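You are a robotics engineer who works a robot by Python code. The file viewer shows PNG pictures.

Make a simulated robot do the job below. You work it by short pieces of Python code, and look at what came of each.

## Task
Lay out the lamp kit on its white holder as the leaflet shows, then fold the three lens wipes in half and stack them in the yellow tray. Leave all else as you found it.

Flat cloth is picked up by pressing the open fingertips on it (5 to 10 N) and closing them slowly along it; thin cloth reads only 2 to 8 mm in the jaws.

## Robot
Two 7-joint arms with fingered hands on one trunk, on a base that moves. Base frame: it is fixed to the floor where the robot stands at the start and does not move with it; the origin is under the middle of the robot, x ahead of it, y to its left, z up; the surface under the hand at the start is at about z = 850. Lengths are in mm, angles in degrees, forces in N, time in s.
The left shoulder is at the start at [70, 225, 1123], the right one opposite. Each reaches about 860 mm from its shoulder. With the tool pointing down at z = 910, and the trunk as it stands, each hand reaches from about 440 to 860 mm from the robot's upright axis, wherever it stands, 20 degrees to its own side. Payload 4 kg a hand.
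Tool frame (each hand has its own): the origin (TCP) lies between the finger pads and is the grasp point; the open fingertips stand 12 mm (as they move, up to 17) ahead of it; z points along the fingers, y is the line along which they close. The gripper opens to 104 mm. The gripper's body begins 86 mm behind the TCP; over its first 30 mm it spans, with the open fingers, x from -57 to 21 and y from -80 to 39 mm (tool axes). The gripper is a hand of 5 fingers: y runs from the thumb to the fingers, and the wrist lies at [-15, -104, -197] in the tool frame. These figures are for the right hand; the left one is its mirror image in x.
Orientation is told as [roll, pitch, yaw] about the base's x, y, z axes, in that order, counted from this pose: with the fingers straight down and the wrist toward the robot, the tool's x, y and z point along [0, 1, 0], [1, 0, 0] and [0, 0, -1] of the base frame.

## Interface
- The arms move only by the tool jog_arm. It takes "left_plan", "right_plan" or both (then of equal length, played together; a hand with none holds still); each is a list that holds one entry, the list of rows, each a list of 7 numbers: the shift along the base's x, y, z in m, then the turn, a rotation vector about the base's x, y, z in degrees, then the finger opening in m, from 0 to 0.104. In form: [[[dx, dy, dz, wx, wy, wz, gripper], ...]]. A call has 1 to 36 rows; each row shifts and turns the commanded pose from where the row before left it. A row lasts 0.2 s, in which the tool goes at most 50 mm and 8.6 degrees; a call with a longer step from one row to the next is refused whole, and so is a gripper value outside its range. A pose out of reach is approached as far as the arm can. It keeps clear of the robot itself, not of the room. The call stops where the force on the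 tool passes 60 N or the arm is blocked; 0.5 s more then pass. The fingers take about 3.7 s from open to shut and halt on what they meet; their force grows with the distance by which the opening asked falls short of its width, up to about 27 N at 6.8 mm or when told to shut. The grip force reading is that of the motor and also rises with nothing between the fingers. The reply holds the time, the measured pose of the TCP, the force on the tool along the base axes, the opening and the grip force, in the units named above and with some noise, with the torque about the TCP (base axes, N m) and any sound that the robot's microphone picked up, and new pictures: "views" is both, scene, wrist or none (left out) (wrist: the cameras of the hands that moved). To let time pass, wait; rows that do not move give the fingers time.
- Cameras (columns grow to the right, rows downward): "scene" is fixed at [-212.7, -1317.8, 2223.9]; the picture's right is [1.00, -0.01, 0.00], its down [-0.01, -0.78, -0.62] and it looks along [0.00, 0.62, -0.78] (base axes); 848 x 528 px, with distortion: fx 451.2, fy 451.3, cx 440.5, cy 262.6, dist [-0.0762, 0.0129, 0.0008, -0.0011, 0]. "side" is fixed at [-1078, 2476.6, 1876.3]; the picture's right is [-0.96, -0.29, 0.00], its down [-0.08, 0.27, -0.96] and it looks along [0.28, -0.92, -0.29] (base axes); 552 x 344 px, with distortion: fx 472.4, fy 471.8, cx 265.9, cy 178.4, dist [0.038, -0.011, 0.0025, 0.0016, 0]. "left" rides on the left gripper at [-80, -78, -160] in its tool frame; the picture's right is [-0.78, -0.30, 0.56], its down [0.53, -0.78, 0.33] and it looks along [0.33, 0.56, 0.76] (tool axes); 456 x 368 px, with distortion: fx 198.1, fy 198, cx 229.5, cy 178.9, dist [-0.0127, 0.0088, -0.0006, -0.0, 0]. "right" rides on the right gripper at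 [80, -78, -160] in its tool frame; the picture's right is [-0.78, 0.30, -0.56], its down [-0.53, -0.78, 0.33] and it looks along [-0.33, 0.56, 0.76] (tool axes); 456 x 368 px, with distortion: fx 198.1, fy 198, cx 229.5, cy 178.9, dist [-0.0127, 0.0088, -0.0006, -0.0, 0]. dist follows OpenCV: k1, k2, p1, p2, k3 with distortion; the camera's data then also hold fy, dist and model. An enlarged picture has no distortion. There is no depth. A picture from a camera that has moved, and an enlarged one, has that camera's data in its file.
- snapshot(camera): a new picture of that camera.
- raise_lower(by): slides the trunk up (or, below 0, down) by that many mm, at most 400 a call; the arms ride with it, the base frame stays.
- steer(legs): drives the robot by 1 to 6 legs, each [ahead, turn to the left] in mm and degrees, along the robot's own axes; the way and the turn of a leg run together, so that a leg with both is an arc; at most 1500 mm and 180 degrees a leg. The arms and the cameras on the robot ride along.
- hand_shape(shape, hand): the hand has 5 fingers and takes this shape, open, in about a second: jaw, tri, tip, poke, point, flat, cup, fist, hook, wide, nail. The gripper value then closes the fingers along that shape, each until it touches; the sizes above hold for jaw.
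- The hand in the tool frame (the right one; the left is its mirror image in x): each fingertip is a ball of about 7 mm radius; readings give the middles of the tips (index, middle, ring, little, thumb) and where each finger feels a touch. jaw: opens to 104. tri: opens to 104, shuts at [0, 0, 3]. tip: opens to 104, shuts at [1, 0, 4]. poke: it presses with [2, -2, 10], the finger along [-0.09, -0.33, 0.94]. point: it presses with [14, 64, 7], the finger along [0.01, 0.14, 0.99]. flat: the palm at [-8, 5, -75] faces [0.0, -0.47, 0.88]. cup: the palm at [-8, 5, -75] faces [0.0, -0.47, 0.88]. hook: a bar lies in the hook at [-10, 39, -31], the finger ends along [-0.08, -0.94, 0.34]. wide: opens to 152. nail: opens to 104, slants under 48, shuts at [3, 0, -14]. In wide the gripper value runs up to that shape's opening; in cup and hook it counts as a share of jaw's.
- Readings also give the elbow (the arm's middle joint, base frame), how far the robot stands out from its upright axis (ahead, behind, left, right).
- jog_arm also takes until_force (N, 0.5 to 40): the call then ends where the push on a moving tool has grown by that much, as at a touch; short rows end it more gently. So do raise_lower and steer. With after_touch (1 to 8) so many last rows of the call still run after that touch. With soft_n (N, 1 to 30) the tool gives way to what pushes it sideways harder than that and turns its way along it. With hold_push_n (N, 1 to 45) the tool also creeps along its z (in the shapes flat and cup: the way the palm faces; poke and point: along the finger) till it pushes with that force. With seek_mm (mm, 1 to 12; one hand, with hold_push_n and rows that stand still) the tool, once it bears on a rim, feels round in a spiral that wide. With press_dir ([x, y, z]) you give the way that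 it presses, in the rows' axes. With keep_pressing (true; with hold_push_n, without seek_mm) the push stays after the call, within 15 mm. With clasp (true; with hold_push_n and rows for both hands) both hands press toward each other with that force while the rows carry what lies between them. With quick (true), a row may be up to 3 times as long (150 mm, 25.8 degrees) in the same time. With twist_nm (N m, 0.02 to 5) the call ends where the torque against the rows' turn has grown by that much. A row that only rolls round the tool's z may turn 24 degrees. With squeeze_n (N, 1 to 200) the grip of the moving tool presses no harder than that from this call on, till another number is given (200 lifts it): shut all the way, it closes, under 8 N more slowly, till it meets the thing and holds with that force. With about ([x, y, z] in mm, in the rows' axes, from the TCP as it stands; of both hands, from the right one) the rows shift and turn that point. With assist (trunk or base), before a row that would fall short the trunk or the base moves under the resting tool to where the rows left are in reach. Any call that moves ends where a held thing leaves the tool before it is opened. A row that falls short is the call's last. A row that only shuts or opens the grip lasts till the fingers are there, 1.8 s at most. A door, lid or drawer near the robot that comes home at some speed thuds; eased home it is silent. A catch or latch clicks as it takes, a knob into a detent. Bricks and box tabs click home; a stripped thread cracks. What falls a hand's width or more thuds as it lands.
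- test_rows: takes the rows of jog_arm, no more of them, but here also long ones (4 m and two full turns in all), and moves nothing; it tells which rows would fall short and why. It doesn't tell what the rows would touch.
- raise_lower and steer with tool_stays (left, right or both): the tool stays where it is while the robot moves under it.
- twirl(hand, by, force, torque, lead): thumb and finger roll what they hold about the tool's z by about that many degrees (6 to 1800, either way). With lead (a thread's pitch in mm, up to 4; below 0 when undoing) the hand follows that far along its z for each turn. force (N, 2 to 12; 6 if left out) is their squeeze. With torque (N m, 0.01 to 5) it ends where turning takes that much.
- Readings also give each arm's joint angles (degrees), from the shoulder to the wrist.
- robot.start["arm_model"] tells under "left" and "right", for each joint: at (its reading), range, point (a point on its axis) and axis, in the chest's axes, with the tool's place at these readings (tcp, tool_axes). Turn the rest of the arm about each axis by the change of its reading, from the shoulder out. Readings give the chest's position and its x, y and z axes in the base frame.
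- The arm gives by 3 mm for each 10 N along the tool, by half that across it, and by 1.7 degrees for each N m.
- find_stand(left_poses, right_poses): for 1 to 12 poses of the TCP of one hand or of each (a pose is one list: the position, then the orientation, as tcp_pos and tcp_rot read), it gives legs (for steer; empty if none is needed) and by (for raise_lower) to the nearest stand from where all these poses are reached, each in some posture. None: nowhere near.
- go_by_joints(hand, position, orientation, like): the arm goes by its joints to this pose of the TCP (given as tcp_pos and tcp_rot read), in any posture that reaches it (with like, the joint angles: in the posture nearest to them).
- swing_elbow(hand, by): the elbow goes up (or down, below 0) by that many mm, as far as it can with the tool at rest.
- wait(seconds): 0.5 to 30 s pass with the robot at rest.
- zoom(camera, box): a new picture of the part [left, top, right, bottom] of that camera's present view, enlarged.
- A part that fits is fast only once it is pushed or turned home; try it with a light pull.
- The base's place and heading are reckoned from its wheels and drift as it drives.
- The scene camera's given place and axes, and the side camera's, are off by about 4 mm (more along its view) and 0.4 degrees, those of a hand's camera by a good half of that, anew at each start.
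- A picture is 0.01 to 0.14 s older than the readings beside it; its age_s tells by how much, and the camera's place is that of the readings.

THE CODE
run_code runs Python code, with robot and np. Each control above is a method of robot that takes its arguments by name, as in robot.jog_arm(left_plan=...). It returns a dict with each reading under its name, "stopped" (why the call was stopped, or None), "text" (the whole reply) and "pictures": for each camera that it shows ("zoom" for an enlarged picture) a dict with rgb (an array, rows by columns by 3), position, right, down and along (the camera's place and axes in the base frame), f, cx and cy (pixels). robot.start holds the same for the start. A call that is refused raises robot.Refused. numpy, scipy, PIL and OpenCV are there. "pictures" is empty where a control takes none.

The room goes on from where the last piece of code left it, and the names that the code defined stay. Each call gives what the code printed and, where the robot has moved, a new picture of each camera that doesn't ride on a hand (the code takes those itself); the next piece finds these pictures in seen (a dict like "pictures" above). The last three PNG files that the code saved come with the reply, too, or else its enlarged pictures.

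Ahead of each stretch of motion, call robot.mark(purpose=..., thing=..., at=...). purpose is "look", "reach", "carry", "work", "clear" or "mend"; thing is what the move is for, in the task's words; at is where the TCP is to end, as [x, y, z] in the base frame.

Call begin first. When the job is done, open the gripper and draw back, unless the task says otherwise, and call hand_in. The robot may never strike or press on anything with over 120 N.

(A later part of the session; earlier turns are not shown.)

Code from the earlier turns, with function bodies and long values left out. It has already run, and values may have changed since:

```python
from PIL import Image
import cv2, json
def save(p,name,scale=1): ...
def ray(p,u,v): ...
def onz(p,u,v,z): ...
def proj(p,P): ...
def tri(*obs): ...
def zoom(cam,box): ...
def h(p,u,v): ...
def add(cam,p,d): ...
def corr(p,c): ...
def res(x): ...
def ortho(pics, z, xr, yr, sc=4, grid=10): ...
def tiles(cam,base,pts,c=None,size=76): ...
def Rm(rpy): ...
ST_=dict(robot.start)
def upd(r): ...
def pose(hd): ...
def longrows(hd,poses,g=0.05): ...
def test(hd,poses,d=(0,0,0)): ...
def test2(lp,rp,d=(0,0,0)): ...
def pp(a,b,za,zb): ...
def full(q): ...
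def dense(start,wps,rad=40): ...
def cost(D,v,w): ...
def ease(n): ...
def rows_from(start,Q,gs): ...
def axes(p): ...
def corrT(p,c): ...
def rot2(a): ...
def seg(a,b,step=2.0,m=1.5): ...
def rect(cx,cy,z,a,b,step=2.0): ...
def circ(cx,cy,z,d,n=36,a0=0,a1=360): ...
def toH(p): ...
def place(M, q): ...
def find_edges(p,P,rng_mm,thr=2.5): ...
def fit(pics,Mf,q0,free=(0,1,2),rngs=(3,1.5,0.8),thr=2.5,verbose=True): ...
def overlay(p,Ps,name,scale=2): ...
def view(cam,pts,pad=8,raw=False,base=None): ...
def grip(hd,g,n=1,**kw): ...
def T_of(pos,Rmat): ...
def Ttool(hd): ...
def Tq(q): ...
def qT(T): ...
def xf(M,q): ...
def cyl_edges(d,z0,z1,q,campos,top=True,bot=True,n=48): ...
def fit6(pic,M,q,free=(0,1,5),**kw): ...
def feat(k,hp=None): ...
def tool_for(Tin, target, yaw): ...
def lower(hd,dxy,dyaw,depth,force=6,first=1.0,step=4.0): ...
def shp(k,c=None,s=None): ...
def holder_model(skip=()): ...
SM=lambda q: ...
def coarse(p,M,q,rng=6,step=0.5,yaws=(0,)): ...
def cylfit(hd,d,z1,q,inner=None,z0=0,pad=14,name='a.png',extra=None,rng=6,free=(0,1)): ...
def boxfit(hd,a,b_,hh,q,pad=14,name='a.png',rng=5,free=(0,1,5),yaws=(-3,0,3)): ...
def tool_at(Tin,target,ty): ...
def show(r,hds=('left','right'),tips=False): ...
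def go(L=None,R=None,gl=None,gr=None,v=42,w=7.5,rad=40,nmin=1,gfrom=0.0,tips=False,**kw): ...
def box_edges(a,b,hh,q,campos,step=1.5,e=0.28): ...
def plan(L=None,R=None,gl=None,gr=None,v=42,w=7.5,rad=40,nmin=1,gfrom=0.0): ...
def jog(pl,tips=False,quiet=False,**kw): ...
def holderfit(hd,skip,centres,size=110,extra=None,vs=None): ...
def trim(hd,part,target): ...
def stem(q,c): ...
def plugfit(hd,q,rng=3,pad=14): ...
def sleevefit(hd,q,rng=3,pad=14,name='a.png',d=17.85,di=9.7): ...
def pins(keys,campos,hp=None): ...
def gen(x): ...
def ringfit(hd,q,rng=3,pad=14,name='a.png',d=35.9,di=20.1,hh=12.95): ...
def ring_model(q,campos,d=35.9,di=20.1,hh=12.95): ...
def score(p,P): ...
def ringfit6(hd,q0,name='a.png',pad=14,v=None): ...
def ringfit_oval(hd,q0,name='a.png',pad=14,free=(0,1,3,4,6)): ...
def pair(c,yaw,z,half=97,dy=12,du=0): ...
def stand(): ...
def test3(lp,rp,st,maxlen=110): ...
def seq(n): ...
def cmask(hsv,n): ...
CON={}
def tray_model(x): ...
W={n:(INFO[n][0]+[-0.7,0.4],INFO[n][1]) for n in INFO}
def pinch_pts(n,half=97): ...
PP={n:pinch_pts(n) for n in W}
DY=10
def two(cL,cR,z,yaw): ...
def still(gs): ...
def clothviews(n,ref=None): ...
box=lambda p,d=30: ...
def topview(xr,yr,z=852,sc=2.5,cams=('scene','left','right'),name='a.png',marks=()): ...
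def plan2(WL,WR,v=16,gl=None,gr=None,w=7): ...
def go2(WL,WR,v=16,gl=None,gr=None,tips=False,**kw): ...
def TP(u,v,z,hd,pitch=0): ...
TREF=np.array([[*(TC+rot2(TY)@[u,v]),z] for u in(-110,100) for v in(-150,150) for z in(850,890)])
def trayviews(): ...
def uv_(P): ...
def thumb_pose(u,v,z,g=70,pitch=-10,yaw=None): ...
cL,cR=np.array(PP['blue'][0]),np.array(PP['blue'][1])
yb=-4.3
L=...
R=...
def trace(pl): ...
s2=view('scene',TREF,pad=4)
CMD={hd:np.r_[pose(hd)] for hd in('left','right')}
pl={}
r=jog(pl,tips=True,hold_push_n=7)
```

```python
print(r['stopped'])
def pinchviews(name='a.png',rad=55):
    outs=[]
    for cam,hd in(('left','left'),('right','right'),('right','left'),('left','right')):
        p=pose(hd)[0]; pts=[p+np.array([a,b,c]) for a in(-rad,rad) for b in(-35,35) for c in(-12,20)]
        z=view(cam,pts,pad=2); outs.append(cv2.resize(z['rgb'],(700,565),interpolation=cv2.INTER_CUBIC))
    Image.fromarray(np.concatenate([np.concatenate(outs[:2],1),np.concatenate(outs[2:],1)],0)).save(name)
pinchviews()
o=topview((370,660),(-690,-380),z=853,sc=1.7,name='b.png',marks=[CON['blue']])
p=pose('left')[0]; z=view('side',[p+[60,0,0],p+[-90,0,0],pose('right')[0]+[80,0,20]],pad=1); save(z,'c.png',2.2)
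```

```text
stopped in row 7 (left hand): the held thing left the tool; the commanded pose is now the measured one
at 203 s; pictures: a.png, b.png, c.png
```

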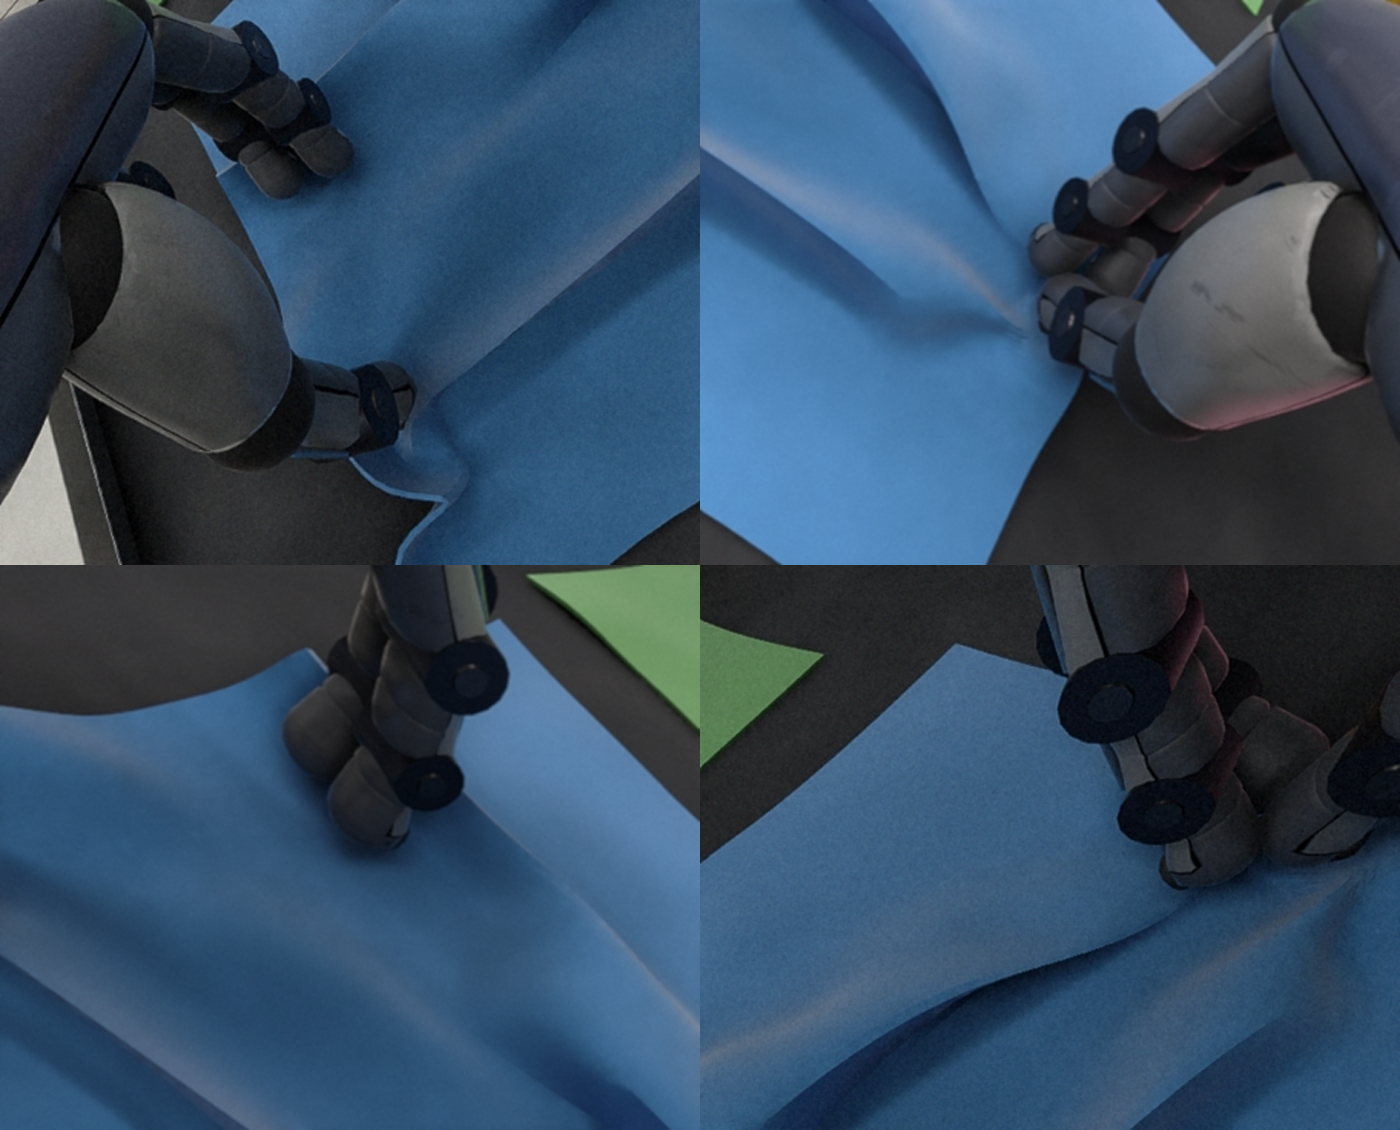

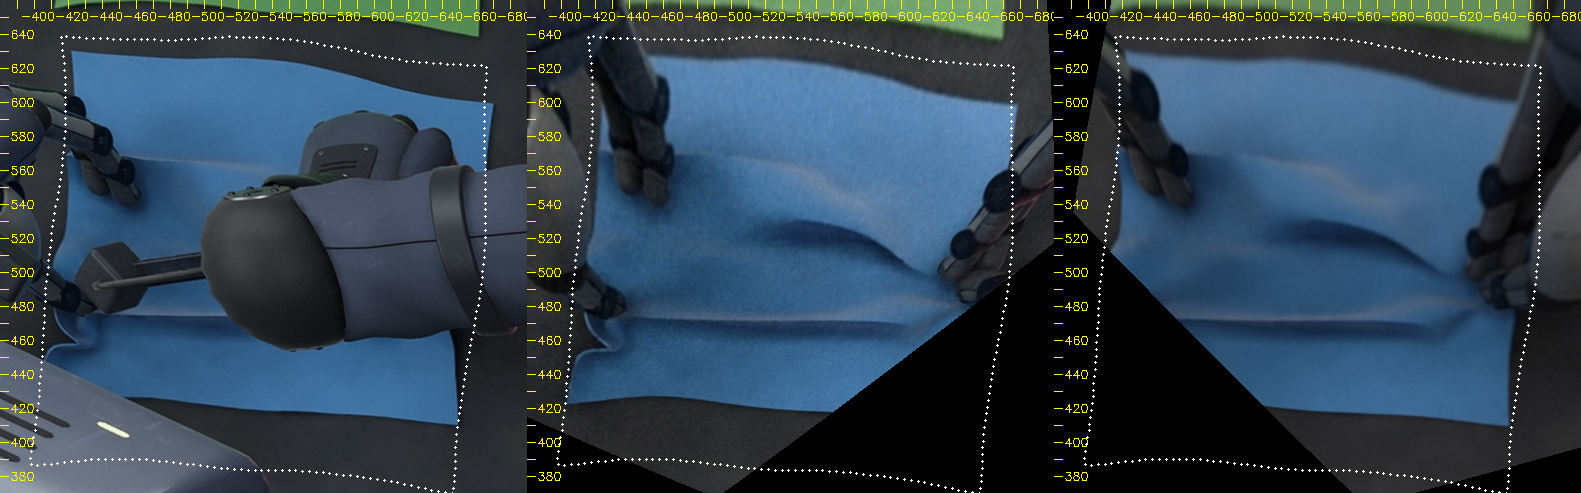

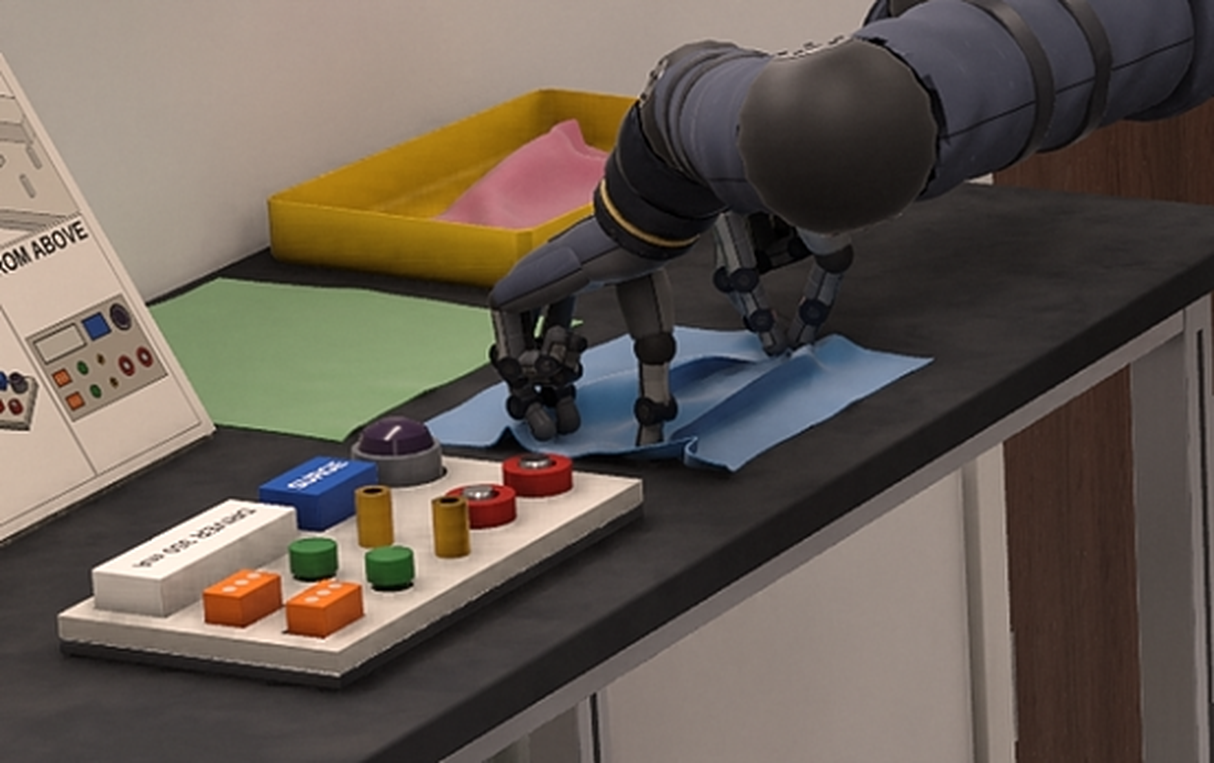

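```python
CMD={hd:np.r_[pose(hd)] for hd in('left','right')}
robot.mark(purpose='work',thing='blue lens wipe',at=[498,-632,885])
rows=[[0,0,0,0,0,0,0]]*3+[[0,0,0.003,0,0,0,0],[0,0.001,0.007,0,0,0,0],[0,0.001,0.008,0,0,0,0],[0,0.001,0.005,0,0,0,0]]
r=jog({'right_plan':[rows]},tips=True)
pinchviews()
o=topview((370,660),(-690,-380),z=853,sc=1.7,name='b.png',marks=[CON['blue']])
p=pose('left')[0]; z=view('side',[p+[60,0,0],p+[-90,0,0],pose('right')[0]+[80,0,20]],pad=1); save(z,'c.png',2.2)
```

```text
t 205.0 stopped: stopped in row 7 (right hand): the held thing left the tool; the comma
  right [497.5, -630.5, 882.4] [0.2, -0.9, 6.1] F [-2.8, -1.4, -2.1] gap 0.0 gf 27.0
    tips [[6.3, 2.6, 3.7], [-9.1, -5.2, 0.3], [-25.0, -3.9, -66.5], [-36.6, -4.7, -70.6], [1.1, -3.0, 0.4]]
at 205 s; pictures: scene, side, a.png, b.png, c.png
```

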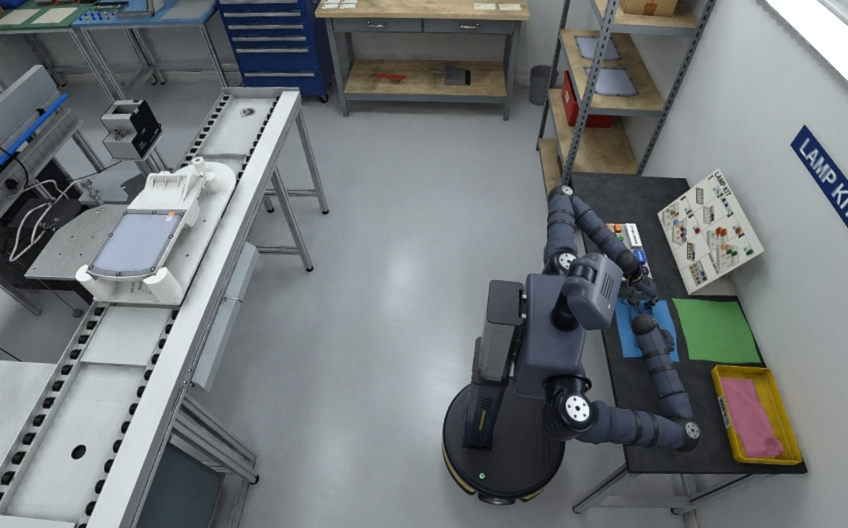

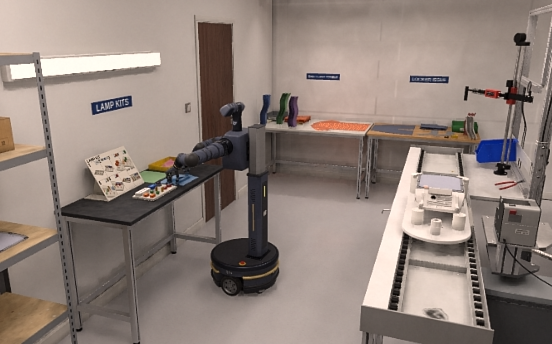

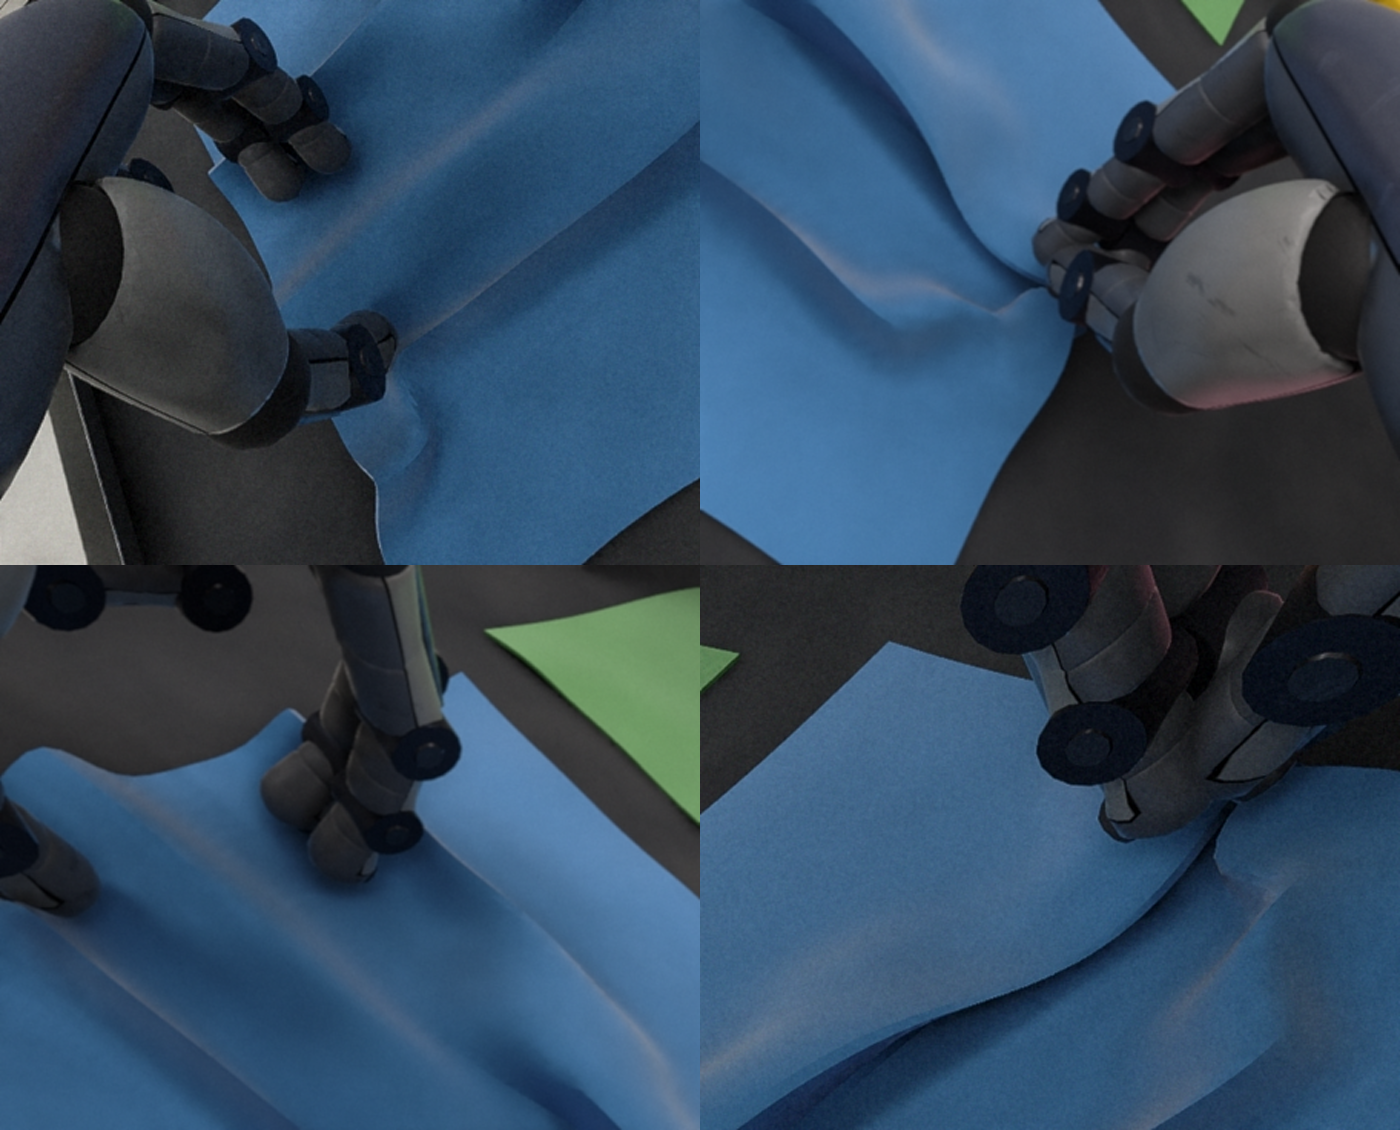

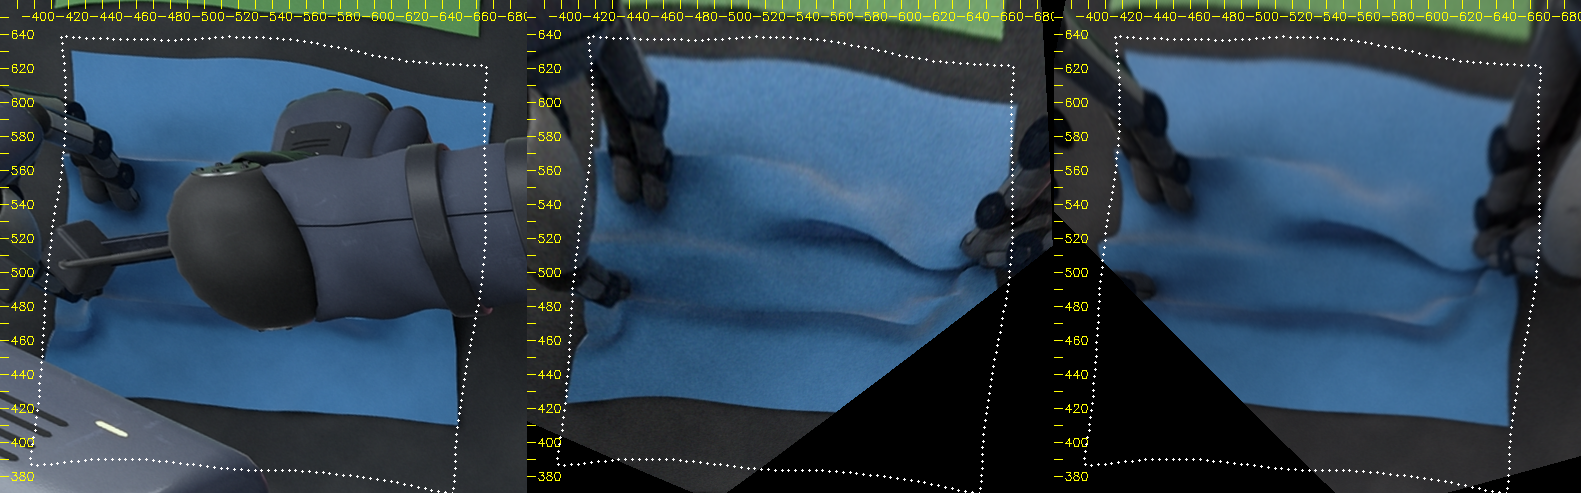

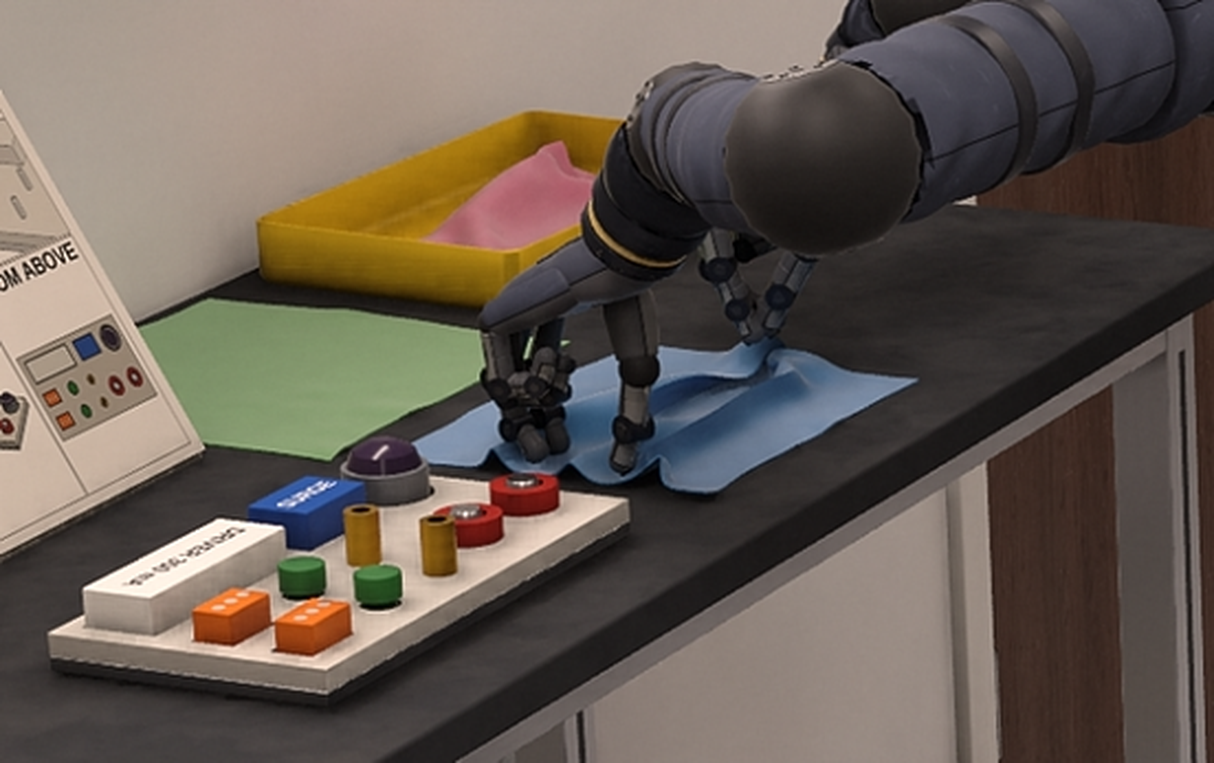

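```python
print(ST_['left_fingertips'],ST_['left_finger_gap'],ST_['left_finger_force'],ST_['left_wrist_force'],ST_['left_tcp_pos'],ST_.get('left_touch'),ST_.get('right_touch'))
robot.mark(purpose='work',thing='blue lens wipe',at=[514,-441,863])
r=jog({'left_plan':[[[0,0,0,0,0,0,0.020]]]},tips=True,squeeze_n=6)
pinchviews()
o=topview((370,660),(-690,-380),z=853,sc=1.7,name='b.png',marks=[CON['blue']])
p=pose('left')[0]; z=view('side',[p+[60,0,0],p+[-90,0,0],pose('right')[0]+[80,0,20]],pad=1); save(z,'c.png',2.2)
```

```text
[[-9.1, 28.5, 3.8], [7.3, 29.9, 4.6], [24.9, -8.3, -55.7], [36.2, -7.6, -61.9], [-0.5, -25.1, 2.9]] 42.2 0.1 [-2.0, 1.8, 2.7] [511.2, -440.6, 862.5] [None, None, None, None, [-4.3, -37.4, 12.2]] [[6.6, 14.6, 3.7], [-7.3, 15.4, 4.2], None, None, [-1.7, -17.7, 2.5]]
t 206.5 stopped: 
  left [511.7, -440.5, 862.0] [0.0, -0.4, -14.3] F [-1.2, 0.9, 0.8] gap 18.9 gf 3.1
    tips [[-8.1, 12.5, 2.1], [9.0, 12.0, 3.4], [24.6, -7.2, -58.8], [36.3, -8.2, -64.5], [-0.6, -13.9, 2.3]]
at 207 s; pictures: scene, side, a.png, b.png, c.png
```

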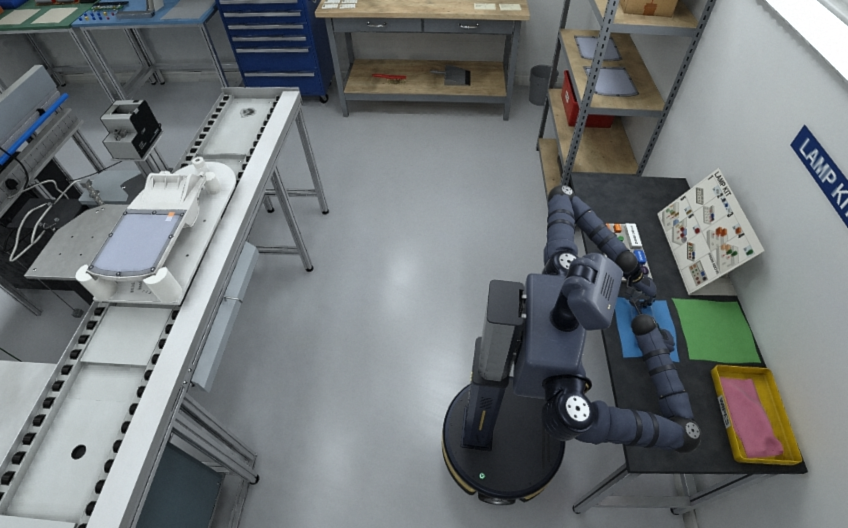

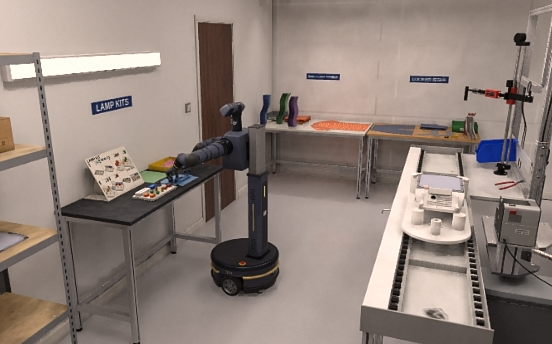

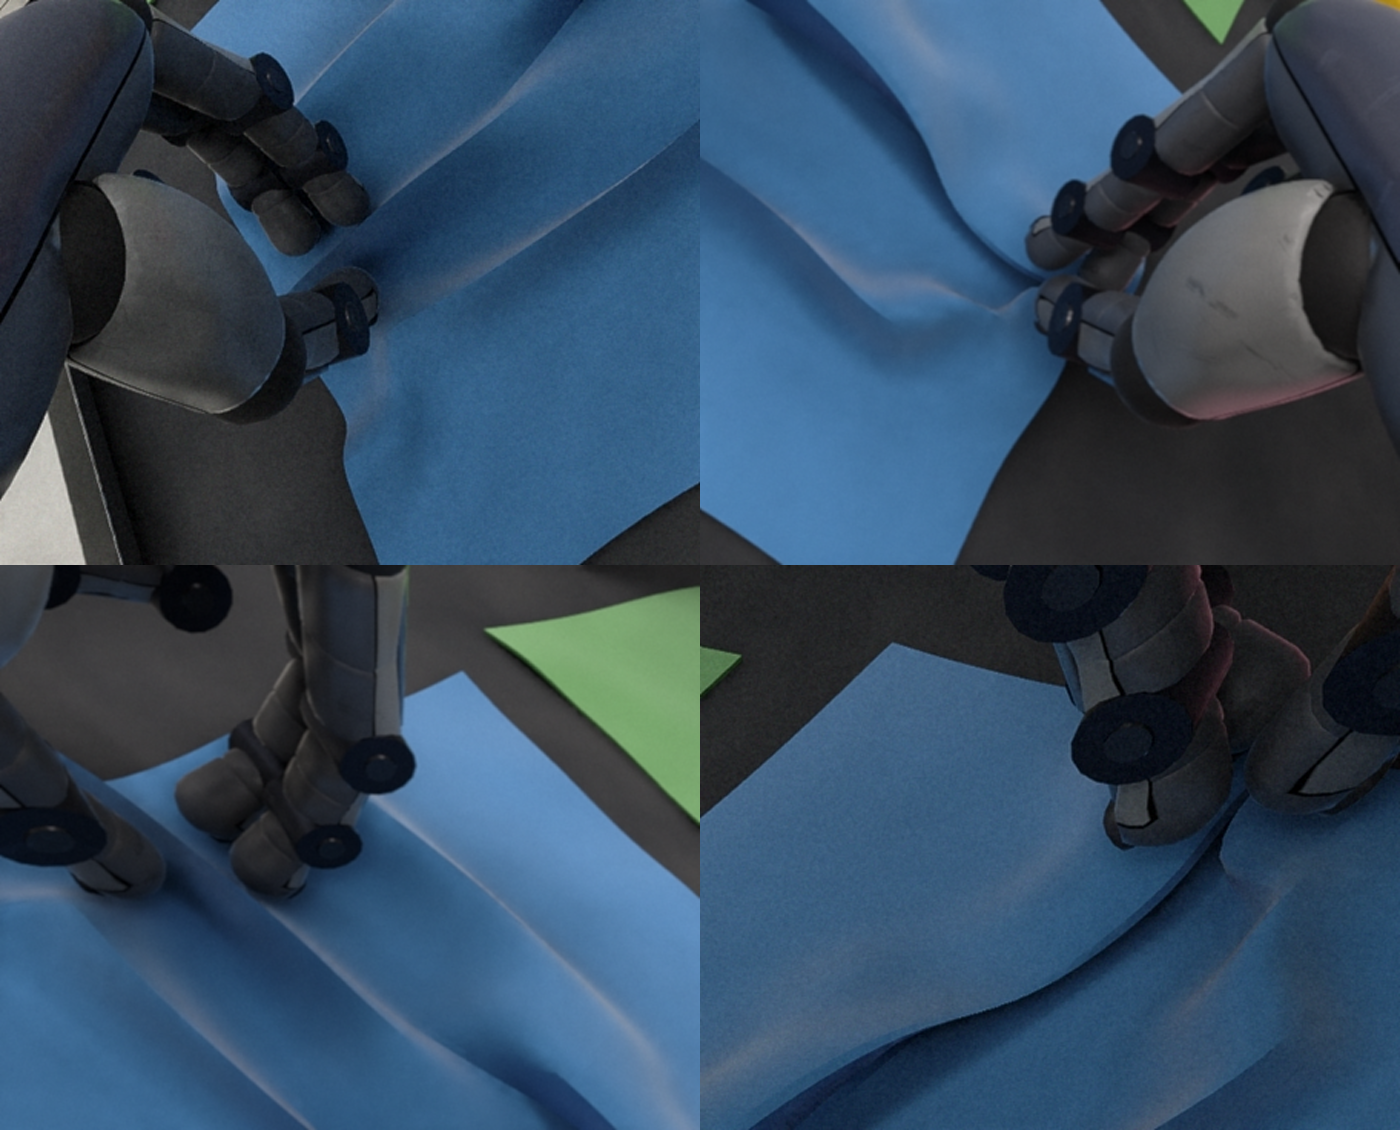

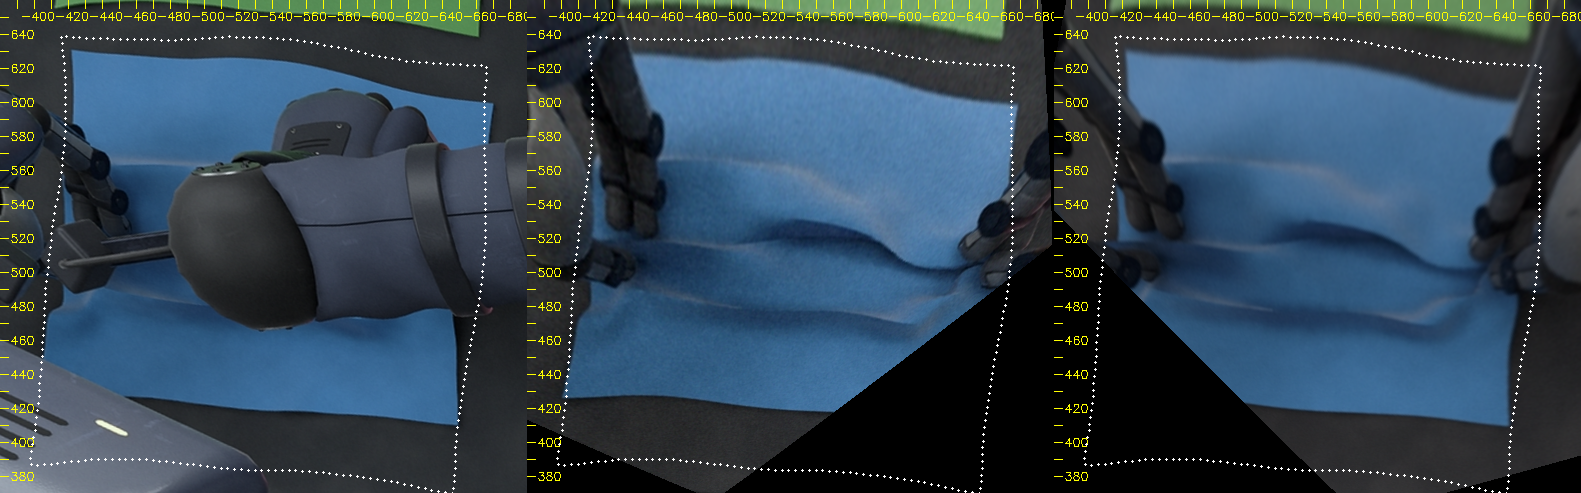

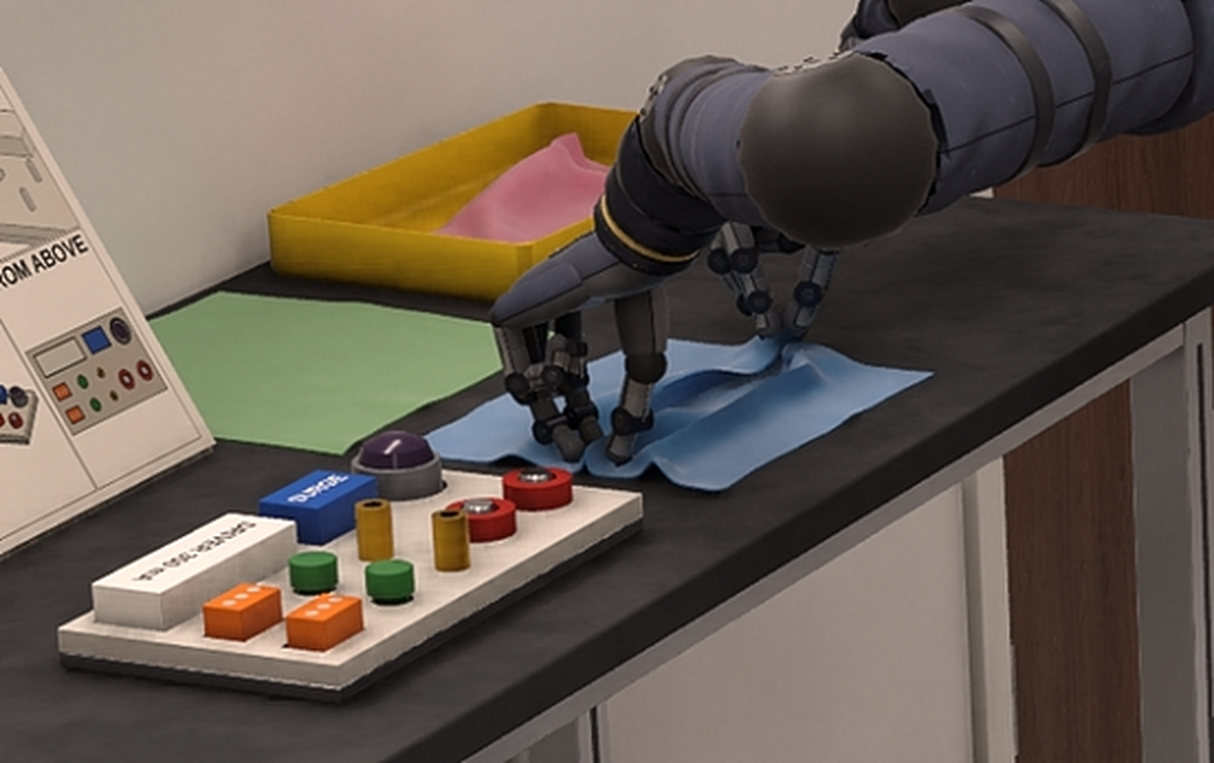

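```python
z=view('side',[[425,-410,850],[632,-420,850],[500,-420,880]],pad=1)
print(z['rgb'].shape)
# rectify on the vertical plane of the left edge
def edgeplane(p,P0,P1,zr=(835,900),sc=5):
    P0=np.array(P0,float);P1=np.array(P1,float); Ln=np.linalg.norm(P1-P0); e=(P1-P0)/Ln
    s=np.arange(-15,Ln+15,1/sc); zz=np.arange(zr[1],zr[0],-1/sc)
    S,Z=np.meshgrid(s,zz); P=np.stack([P0[0]+S*e[0],P0[1]+S*e[1],Z],-1).reshape(-1,3)
    uv=proj(p,P).reshape(*S.shape,2).astype(np.float32)
    im=cv2.remap(p['rgb'],uv[...,0],uv[...,1],cv2.INTER_CUBIC)
    im=np.clip(im.astype(float)*1.5,0,255).astype(np.uint8)
    for x in range(int(P0[0]//10*10),int(P1[0])+10,10):
        c=int(((x-P0[0])/e[0]+15)*sc); cv2.line(im,(c,0),(c,8),(255,255,0),1)
        if x%20==0: cv2.putText(im,str(x),(c-14,22),cv2.FONT_HERSHEY_SIMPLEX,0.45,(255,255,0),1)
    for z_ in range(850,zr[1],10):
        r_=int((zr[1]-z_)*sc); cv2.line(im,(0,r_),(10,r_),(255,255,0),1)
    return im
a=edgeplane(z,[426,-403],[630,-421])
Image.fromarray(a).save('a.png')
save(z,'b.png',2.2)
p=pose('right')[0]; z2=view('right',[p+[70,-25,-30],p+[-90,-25,-30],p+[-60,80,-30],p+[60,80,-30]],pad=2); save(z2,'c.png',2.4)
print(ST_['right_fingertips'],ST_['right_finger_gap'],ST_['right_finger_force'])
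```

```text
(347, 552, 3)
[[7.0, -2.0, 2.9], [-10.3, -1.1, 1.8], [-25.1, -7.1, -56.1], [-36.0, -8.1, -63.0], [0.4, -10.0, 0.7]] 2.0 0.1
at 207 s; pictures: a.png, b.png, c.png
```

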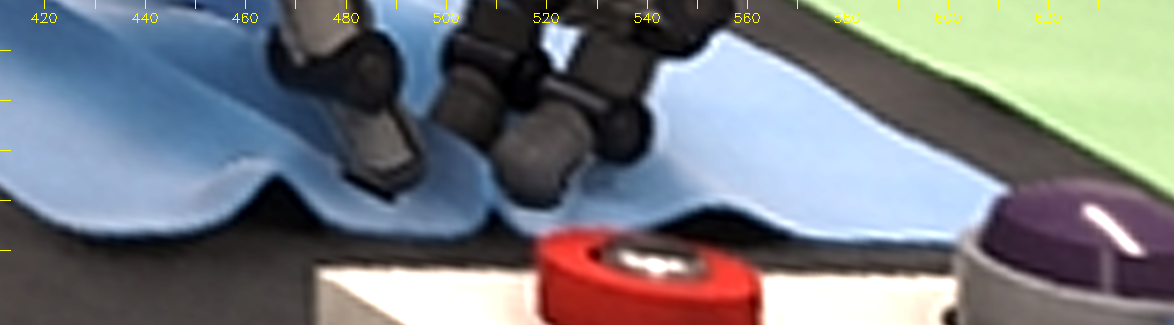

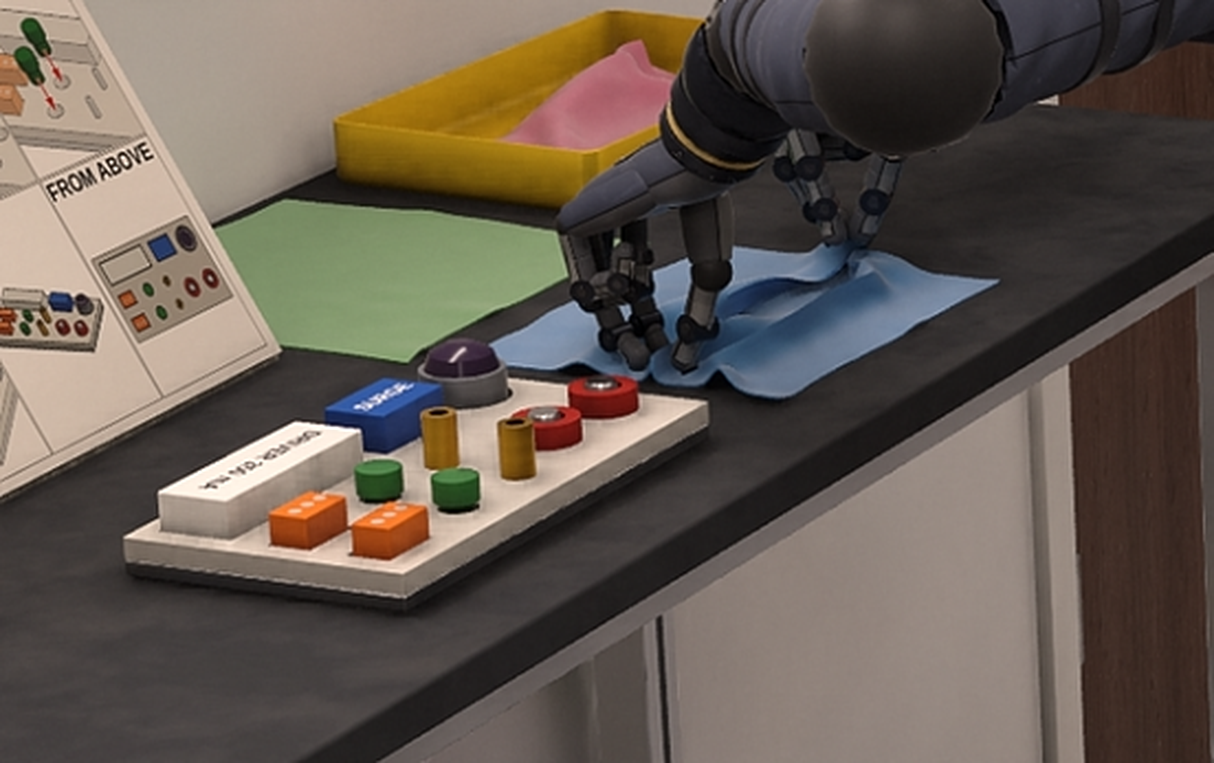

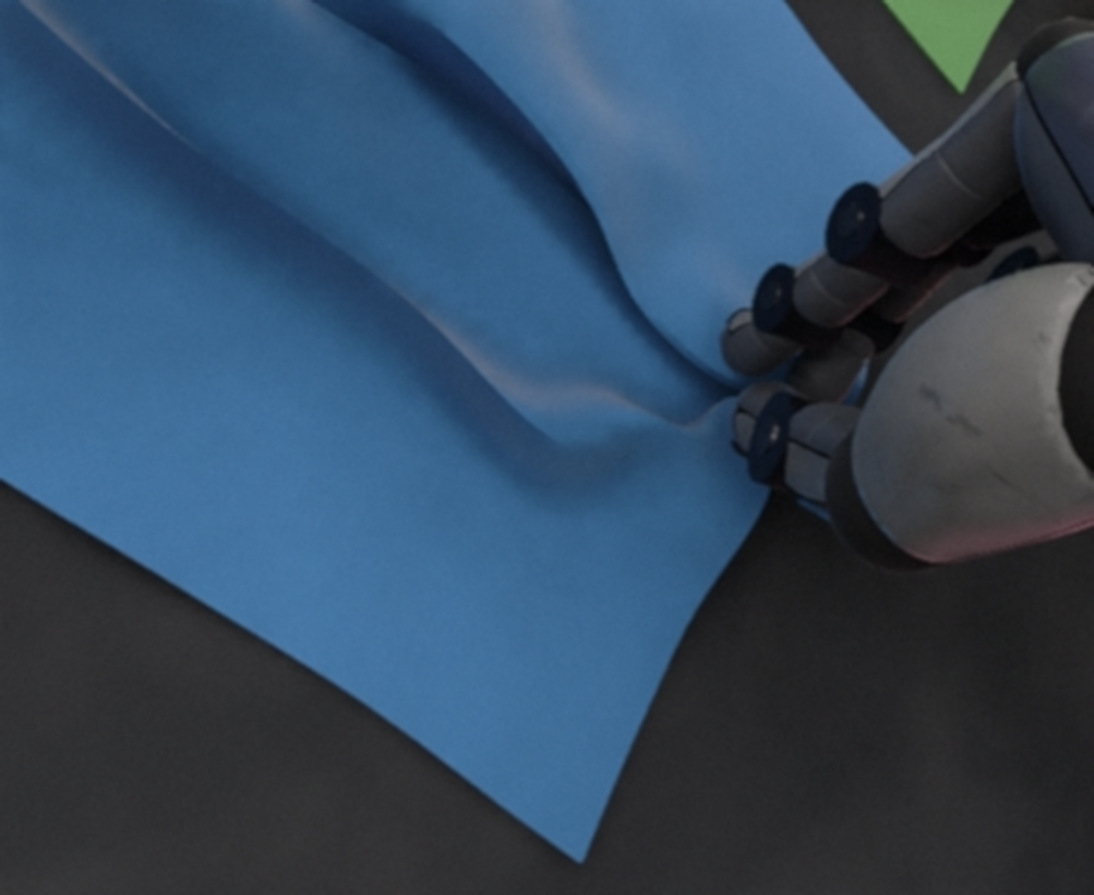

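```python
CMD={hd:np.r_[pose(hd)] for hd in('left','right')}
CMD['left'][2]=862.5; CMD['left'][4]=-1.0
robot.mark(purpose='mend',thing='blue lens wipe',at=[522.5,-443,861])
ax=rot2(-14.3)@[0,1]   # the hand's pitch axis
def row(dx=0,dy=0,dz=0,dp=0,g=0,ax=ax): return [dx/1000,dy/1000,dz/1000,ax[0]*dp,ax[1]*dp,0,g/1000]
d=np.array([522.5,-443.0])-np.array([514.3,-441.5])
rows=[row(0,0,4,0,19),row(d[0]*.2,d[1]*.2,2,.4,48),row(d[0]*.25,d[1]*.25,0,.4,48),row(d[0]*.25,d[1]*.25,0,.4,48),row(d[0]*.2,d[1]*.2,0,.3,48),row(d[0]*.1,d[1]*.1,-2,0,48),row(0,0,-3,0,48),row(0,0,-2.3,0,48),row(0,0,-1.2,0,48),row(g=48),row(g=48)]
r=jog({'left_plan':[rows]},tips=True,squeeze_n=9)
print({k:v for k,v in r.items() if 'mean' in k})
pinchviews()
z=view('side',[[425,-410,850],[632,-420,850],[500,-420,880]],pad=1); Image.fromarray(edgeplane(z,[426,-403],[630,-421])).save('b.png')
```

```text
t 209.4 stopped: 
  left [520.5, -442.5, 862.7] [-0.1, 0.4, -14.2] F [-1.1, 1.8, 7.3] gap 47.4 gf 0.1
    tips [[-9.1, 30.9, 4.7], [9.0, 29.9, 4.2], [24.0, -6.0, -56.6], [35.8, -7.8, -61.4], [0.2, -32.5, 2.7]]
{'left_mean force': [-0.37, 1.29, 6.14], 'right_mean force': [-1.68, 0.1, -1.38]}
at 209 s; pictures: scene, side, a.png, b.png
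```

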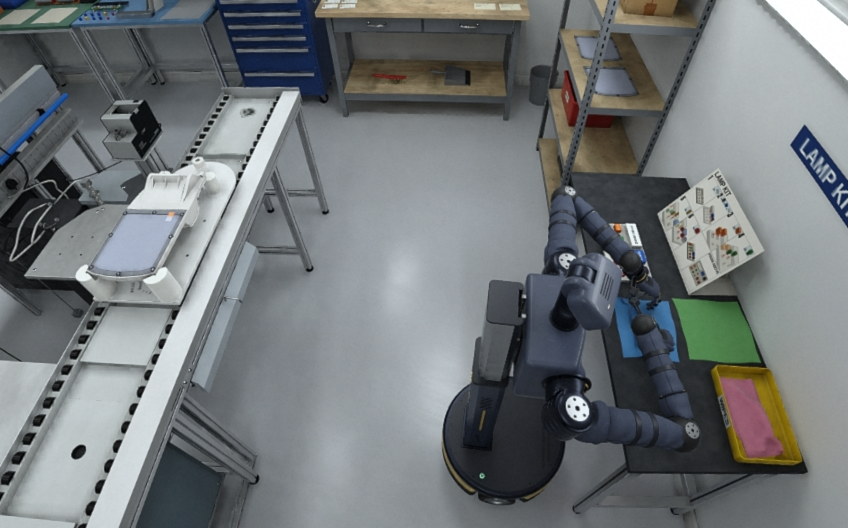

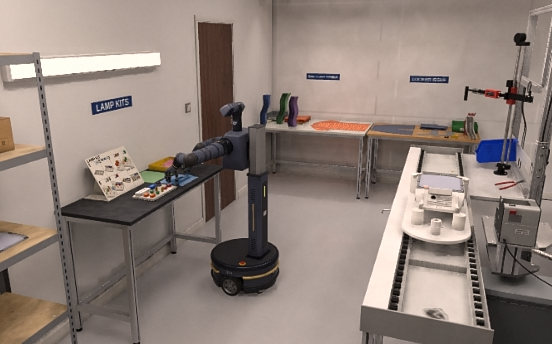

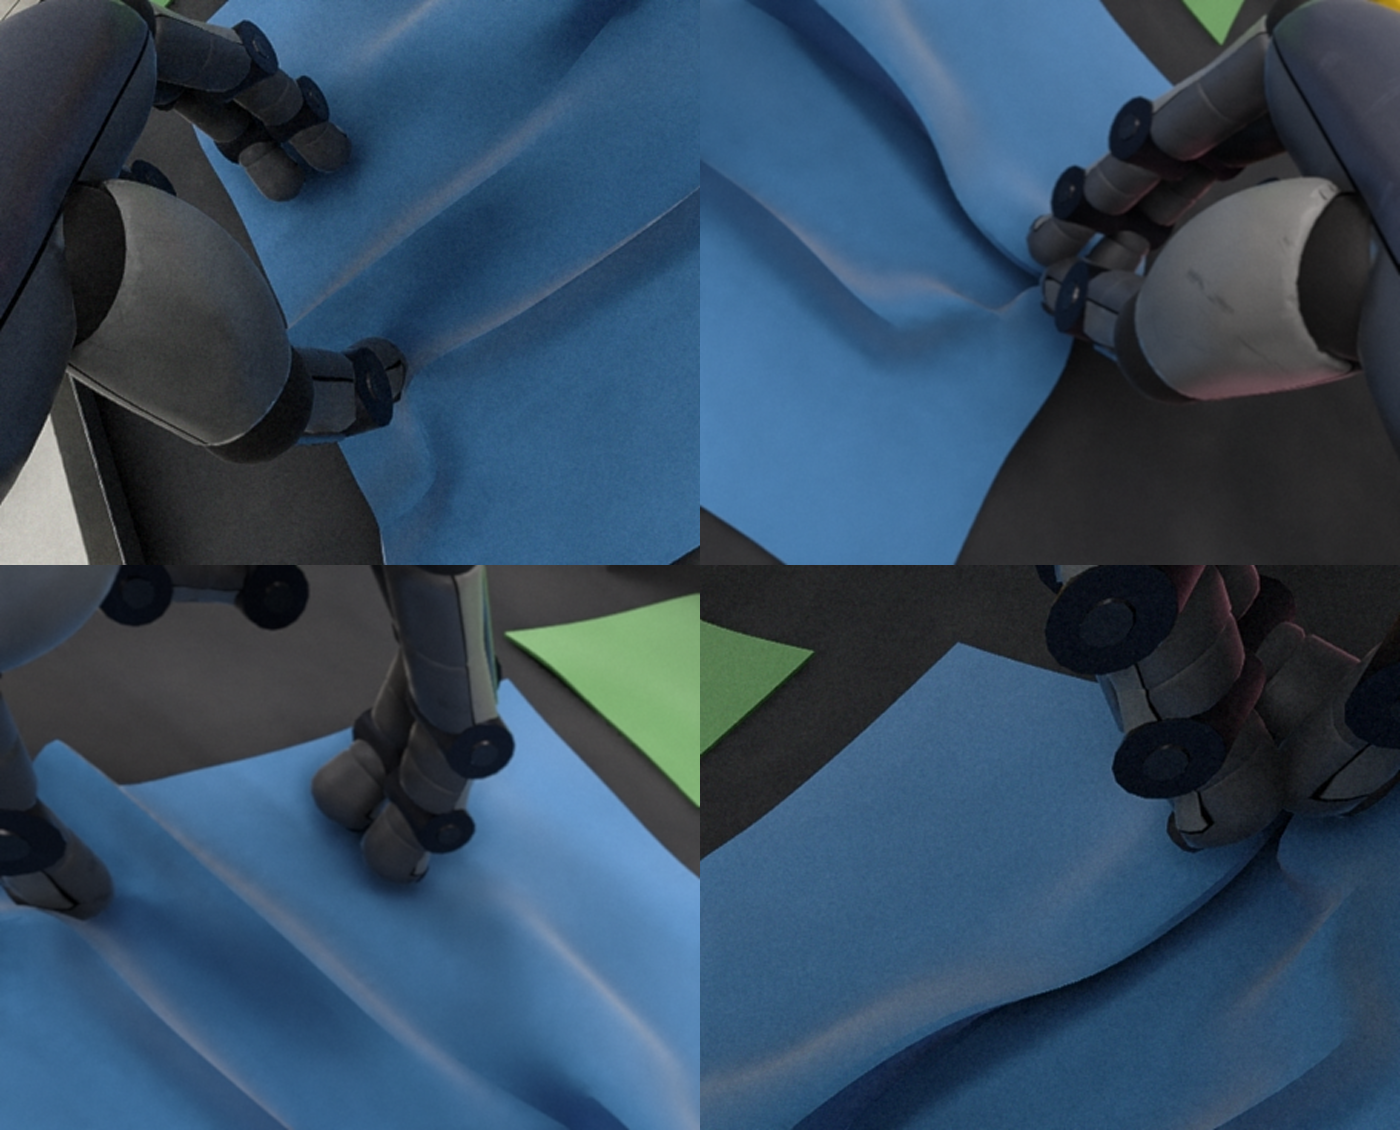

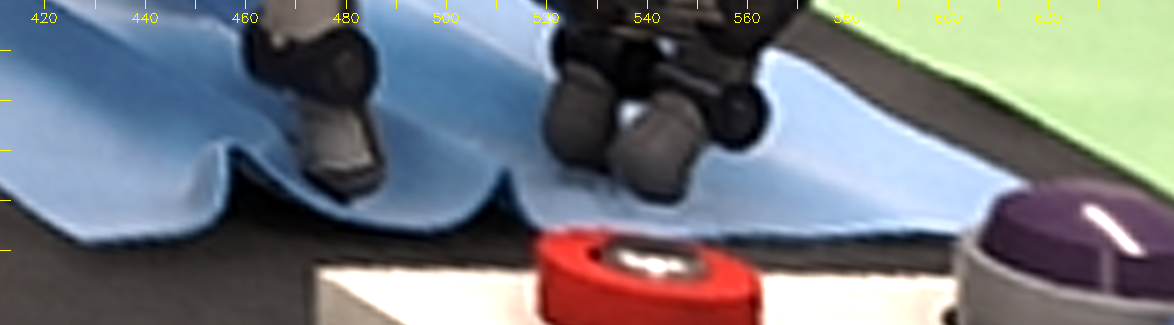

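```python
robot.mark(purpose='work',thing='blue lens wipe',at=[520,-442,861])
rows=[row(dz=-0.8,g=48)]+[row(dz=-0.35,g=g_) for g_ in(42,36,30,24,18,12)]+[row(g=12)]
r=jog({'left_plan':[rows]},tips=True,squeeze_n=9)
pinchviews()
z=view('side',[[425,-410,850],[632,-420,850],[500,-420,880]],pad=1); Image.fromarray(edgeplane(z,[426,-403],[630,-421])).save('c.png')
o=topview((370,660),(-690,-380),z=853,sc=1.7,name='b.png',marks=[CON['blue']])
```

```text
t 211.8 stopped: 
  left [524.3, -443.3, 862.9] [-0.3, -0.2, -14.1] F [7.5, 0.1, 10.7] gap 17.5 gf 9.3
    tips [[-9.1, 20.0, 4.5], [8.4, 12.2, 2.2], [25.4, -3.9, -66.2], [36.8, -5.0, -70.8], [-1.5, -7.1, 0.2]]
at 212 s; pictures: scene, side, a.png, c.png, b.png
```

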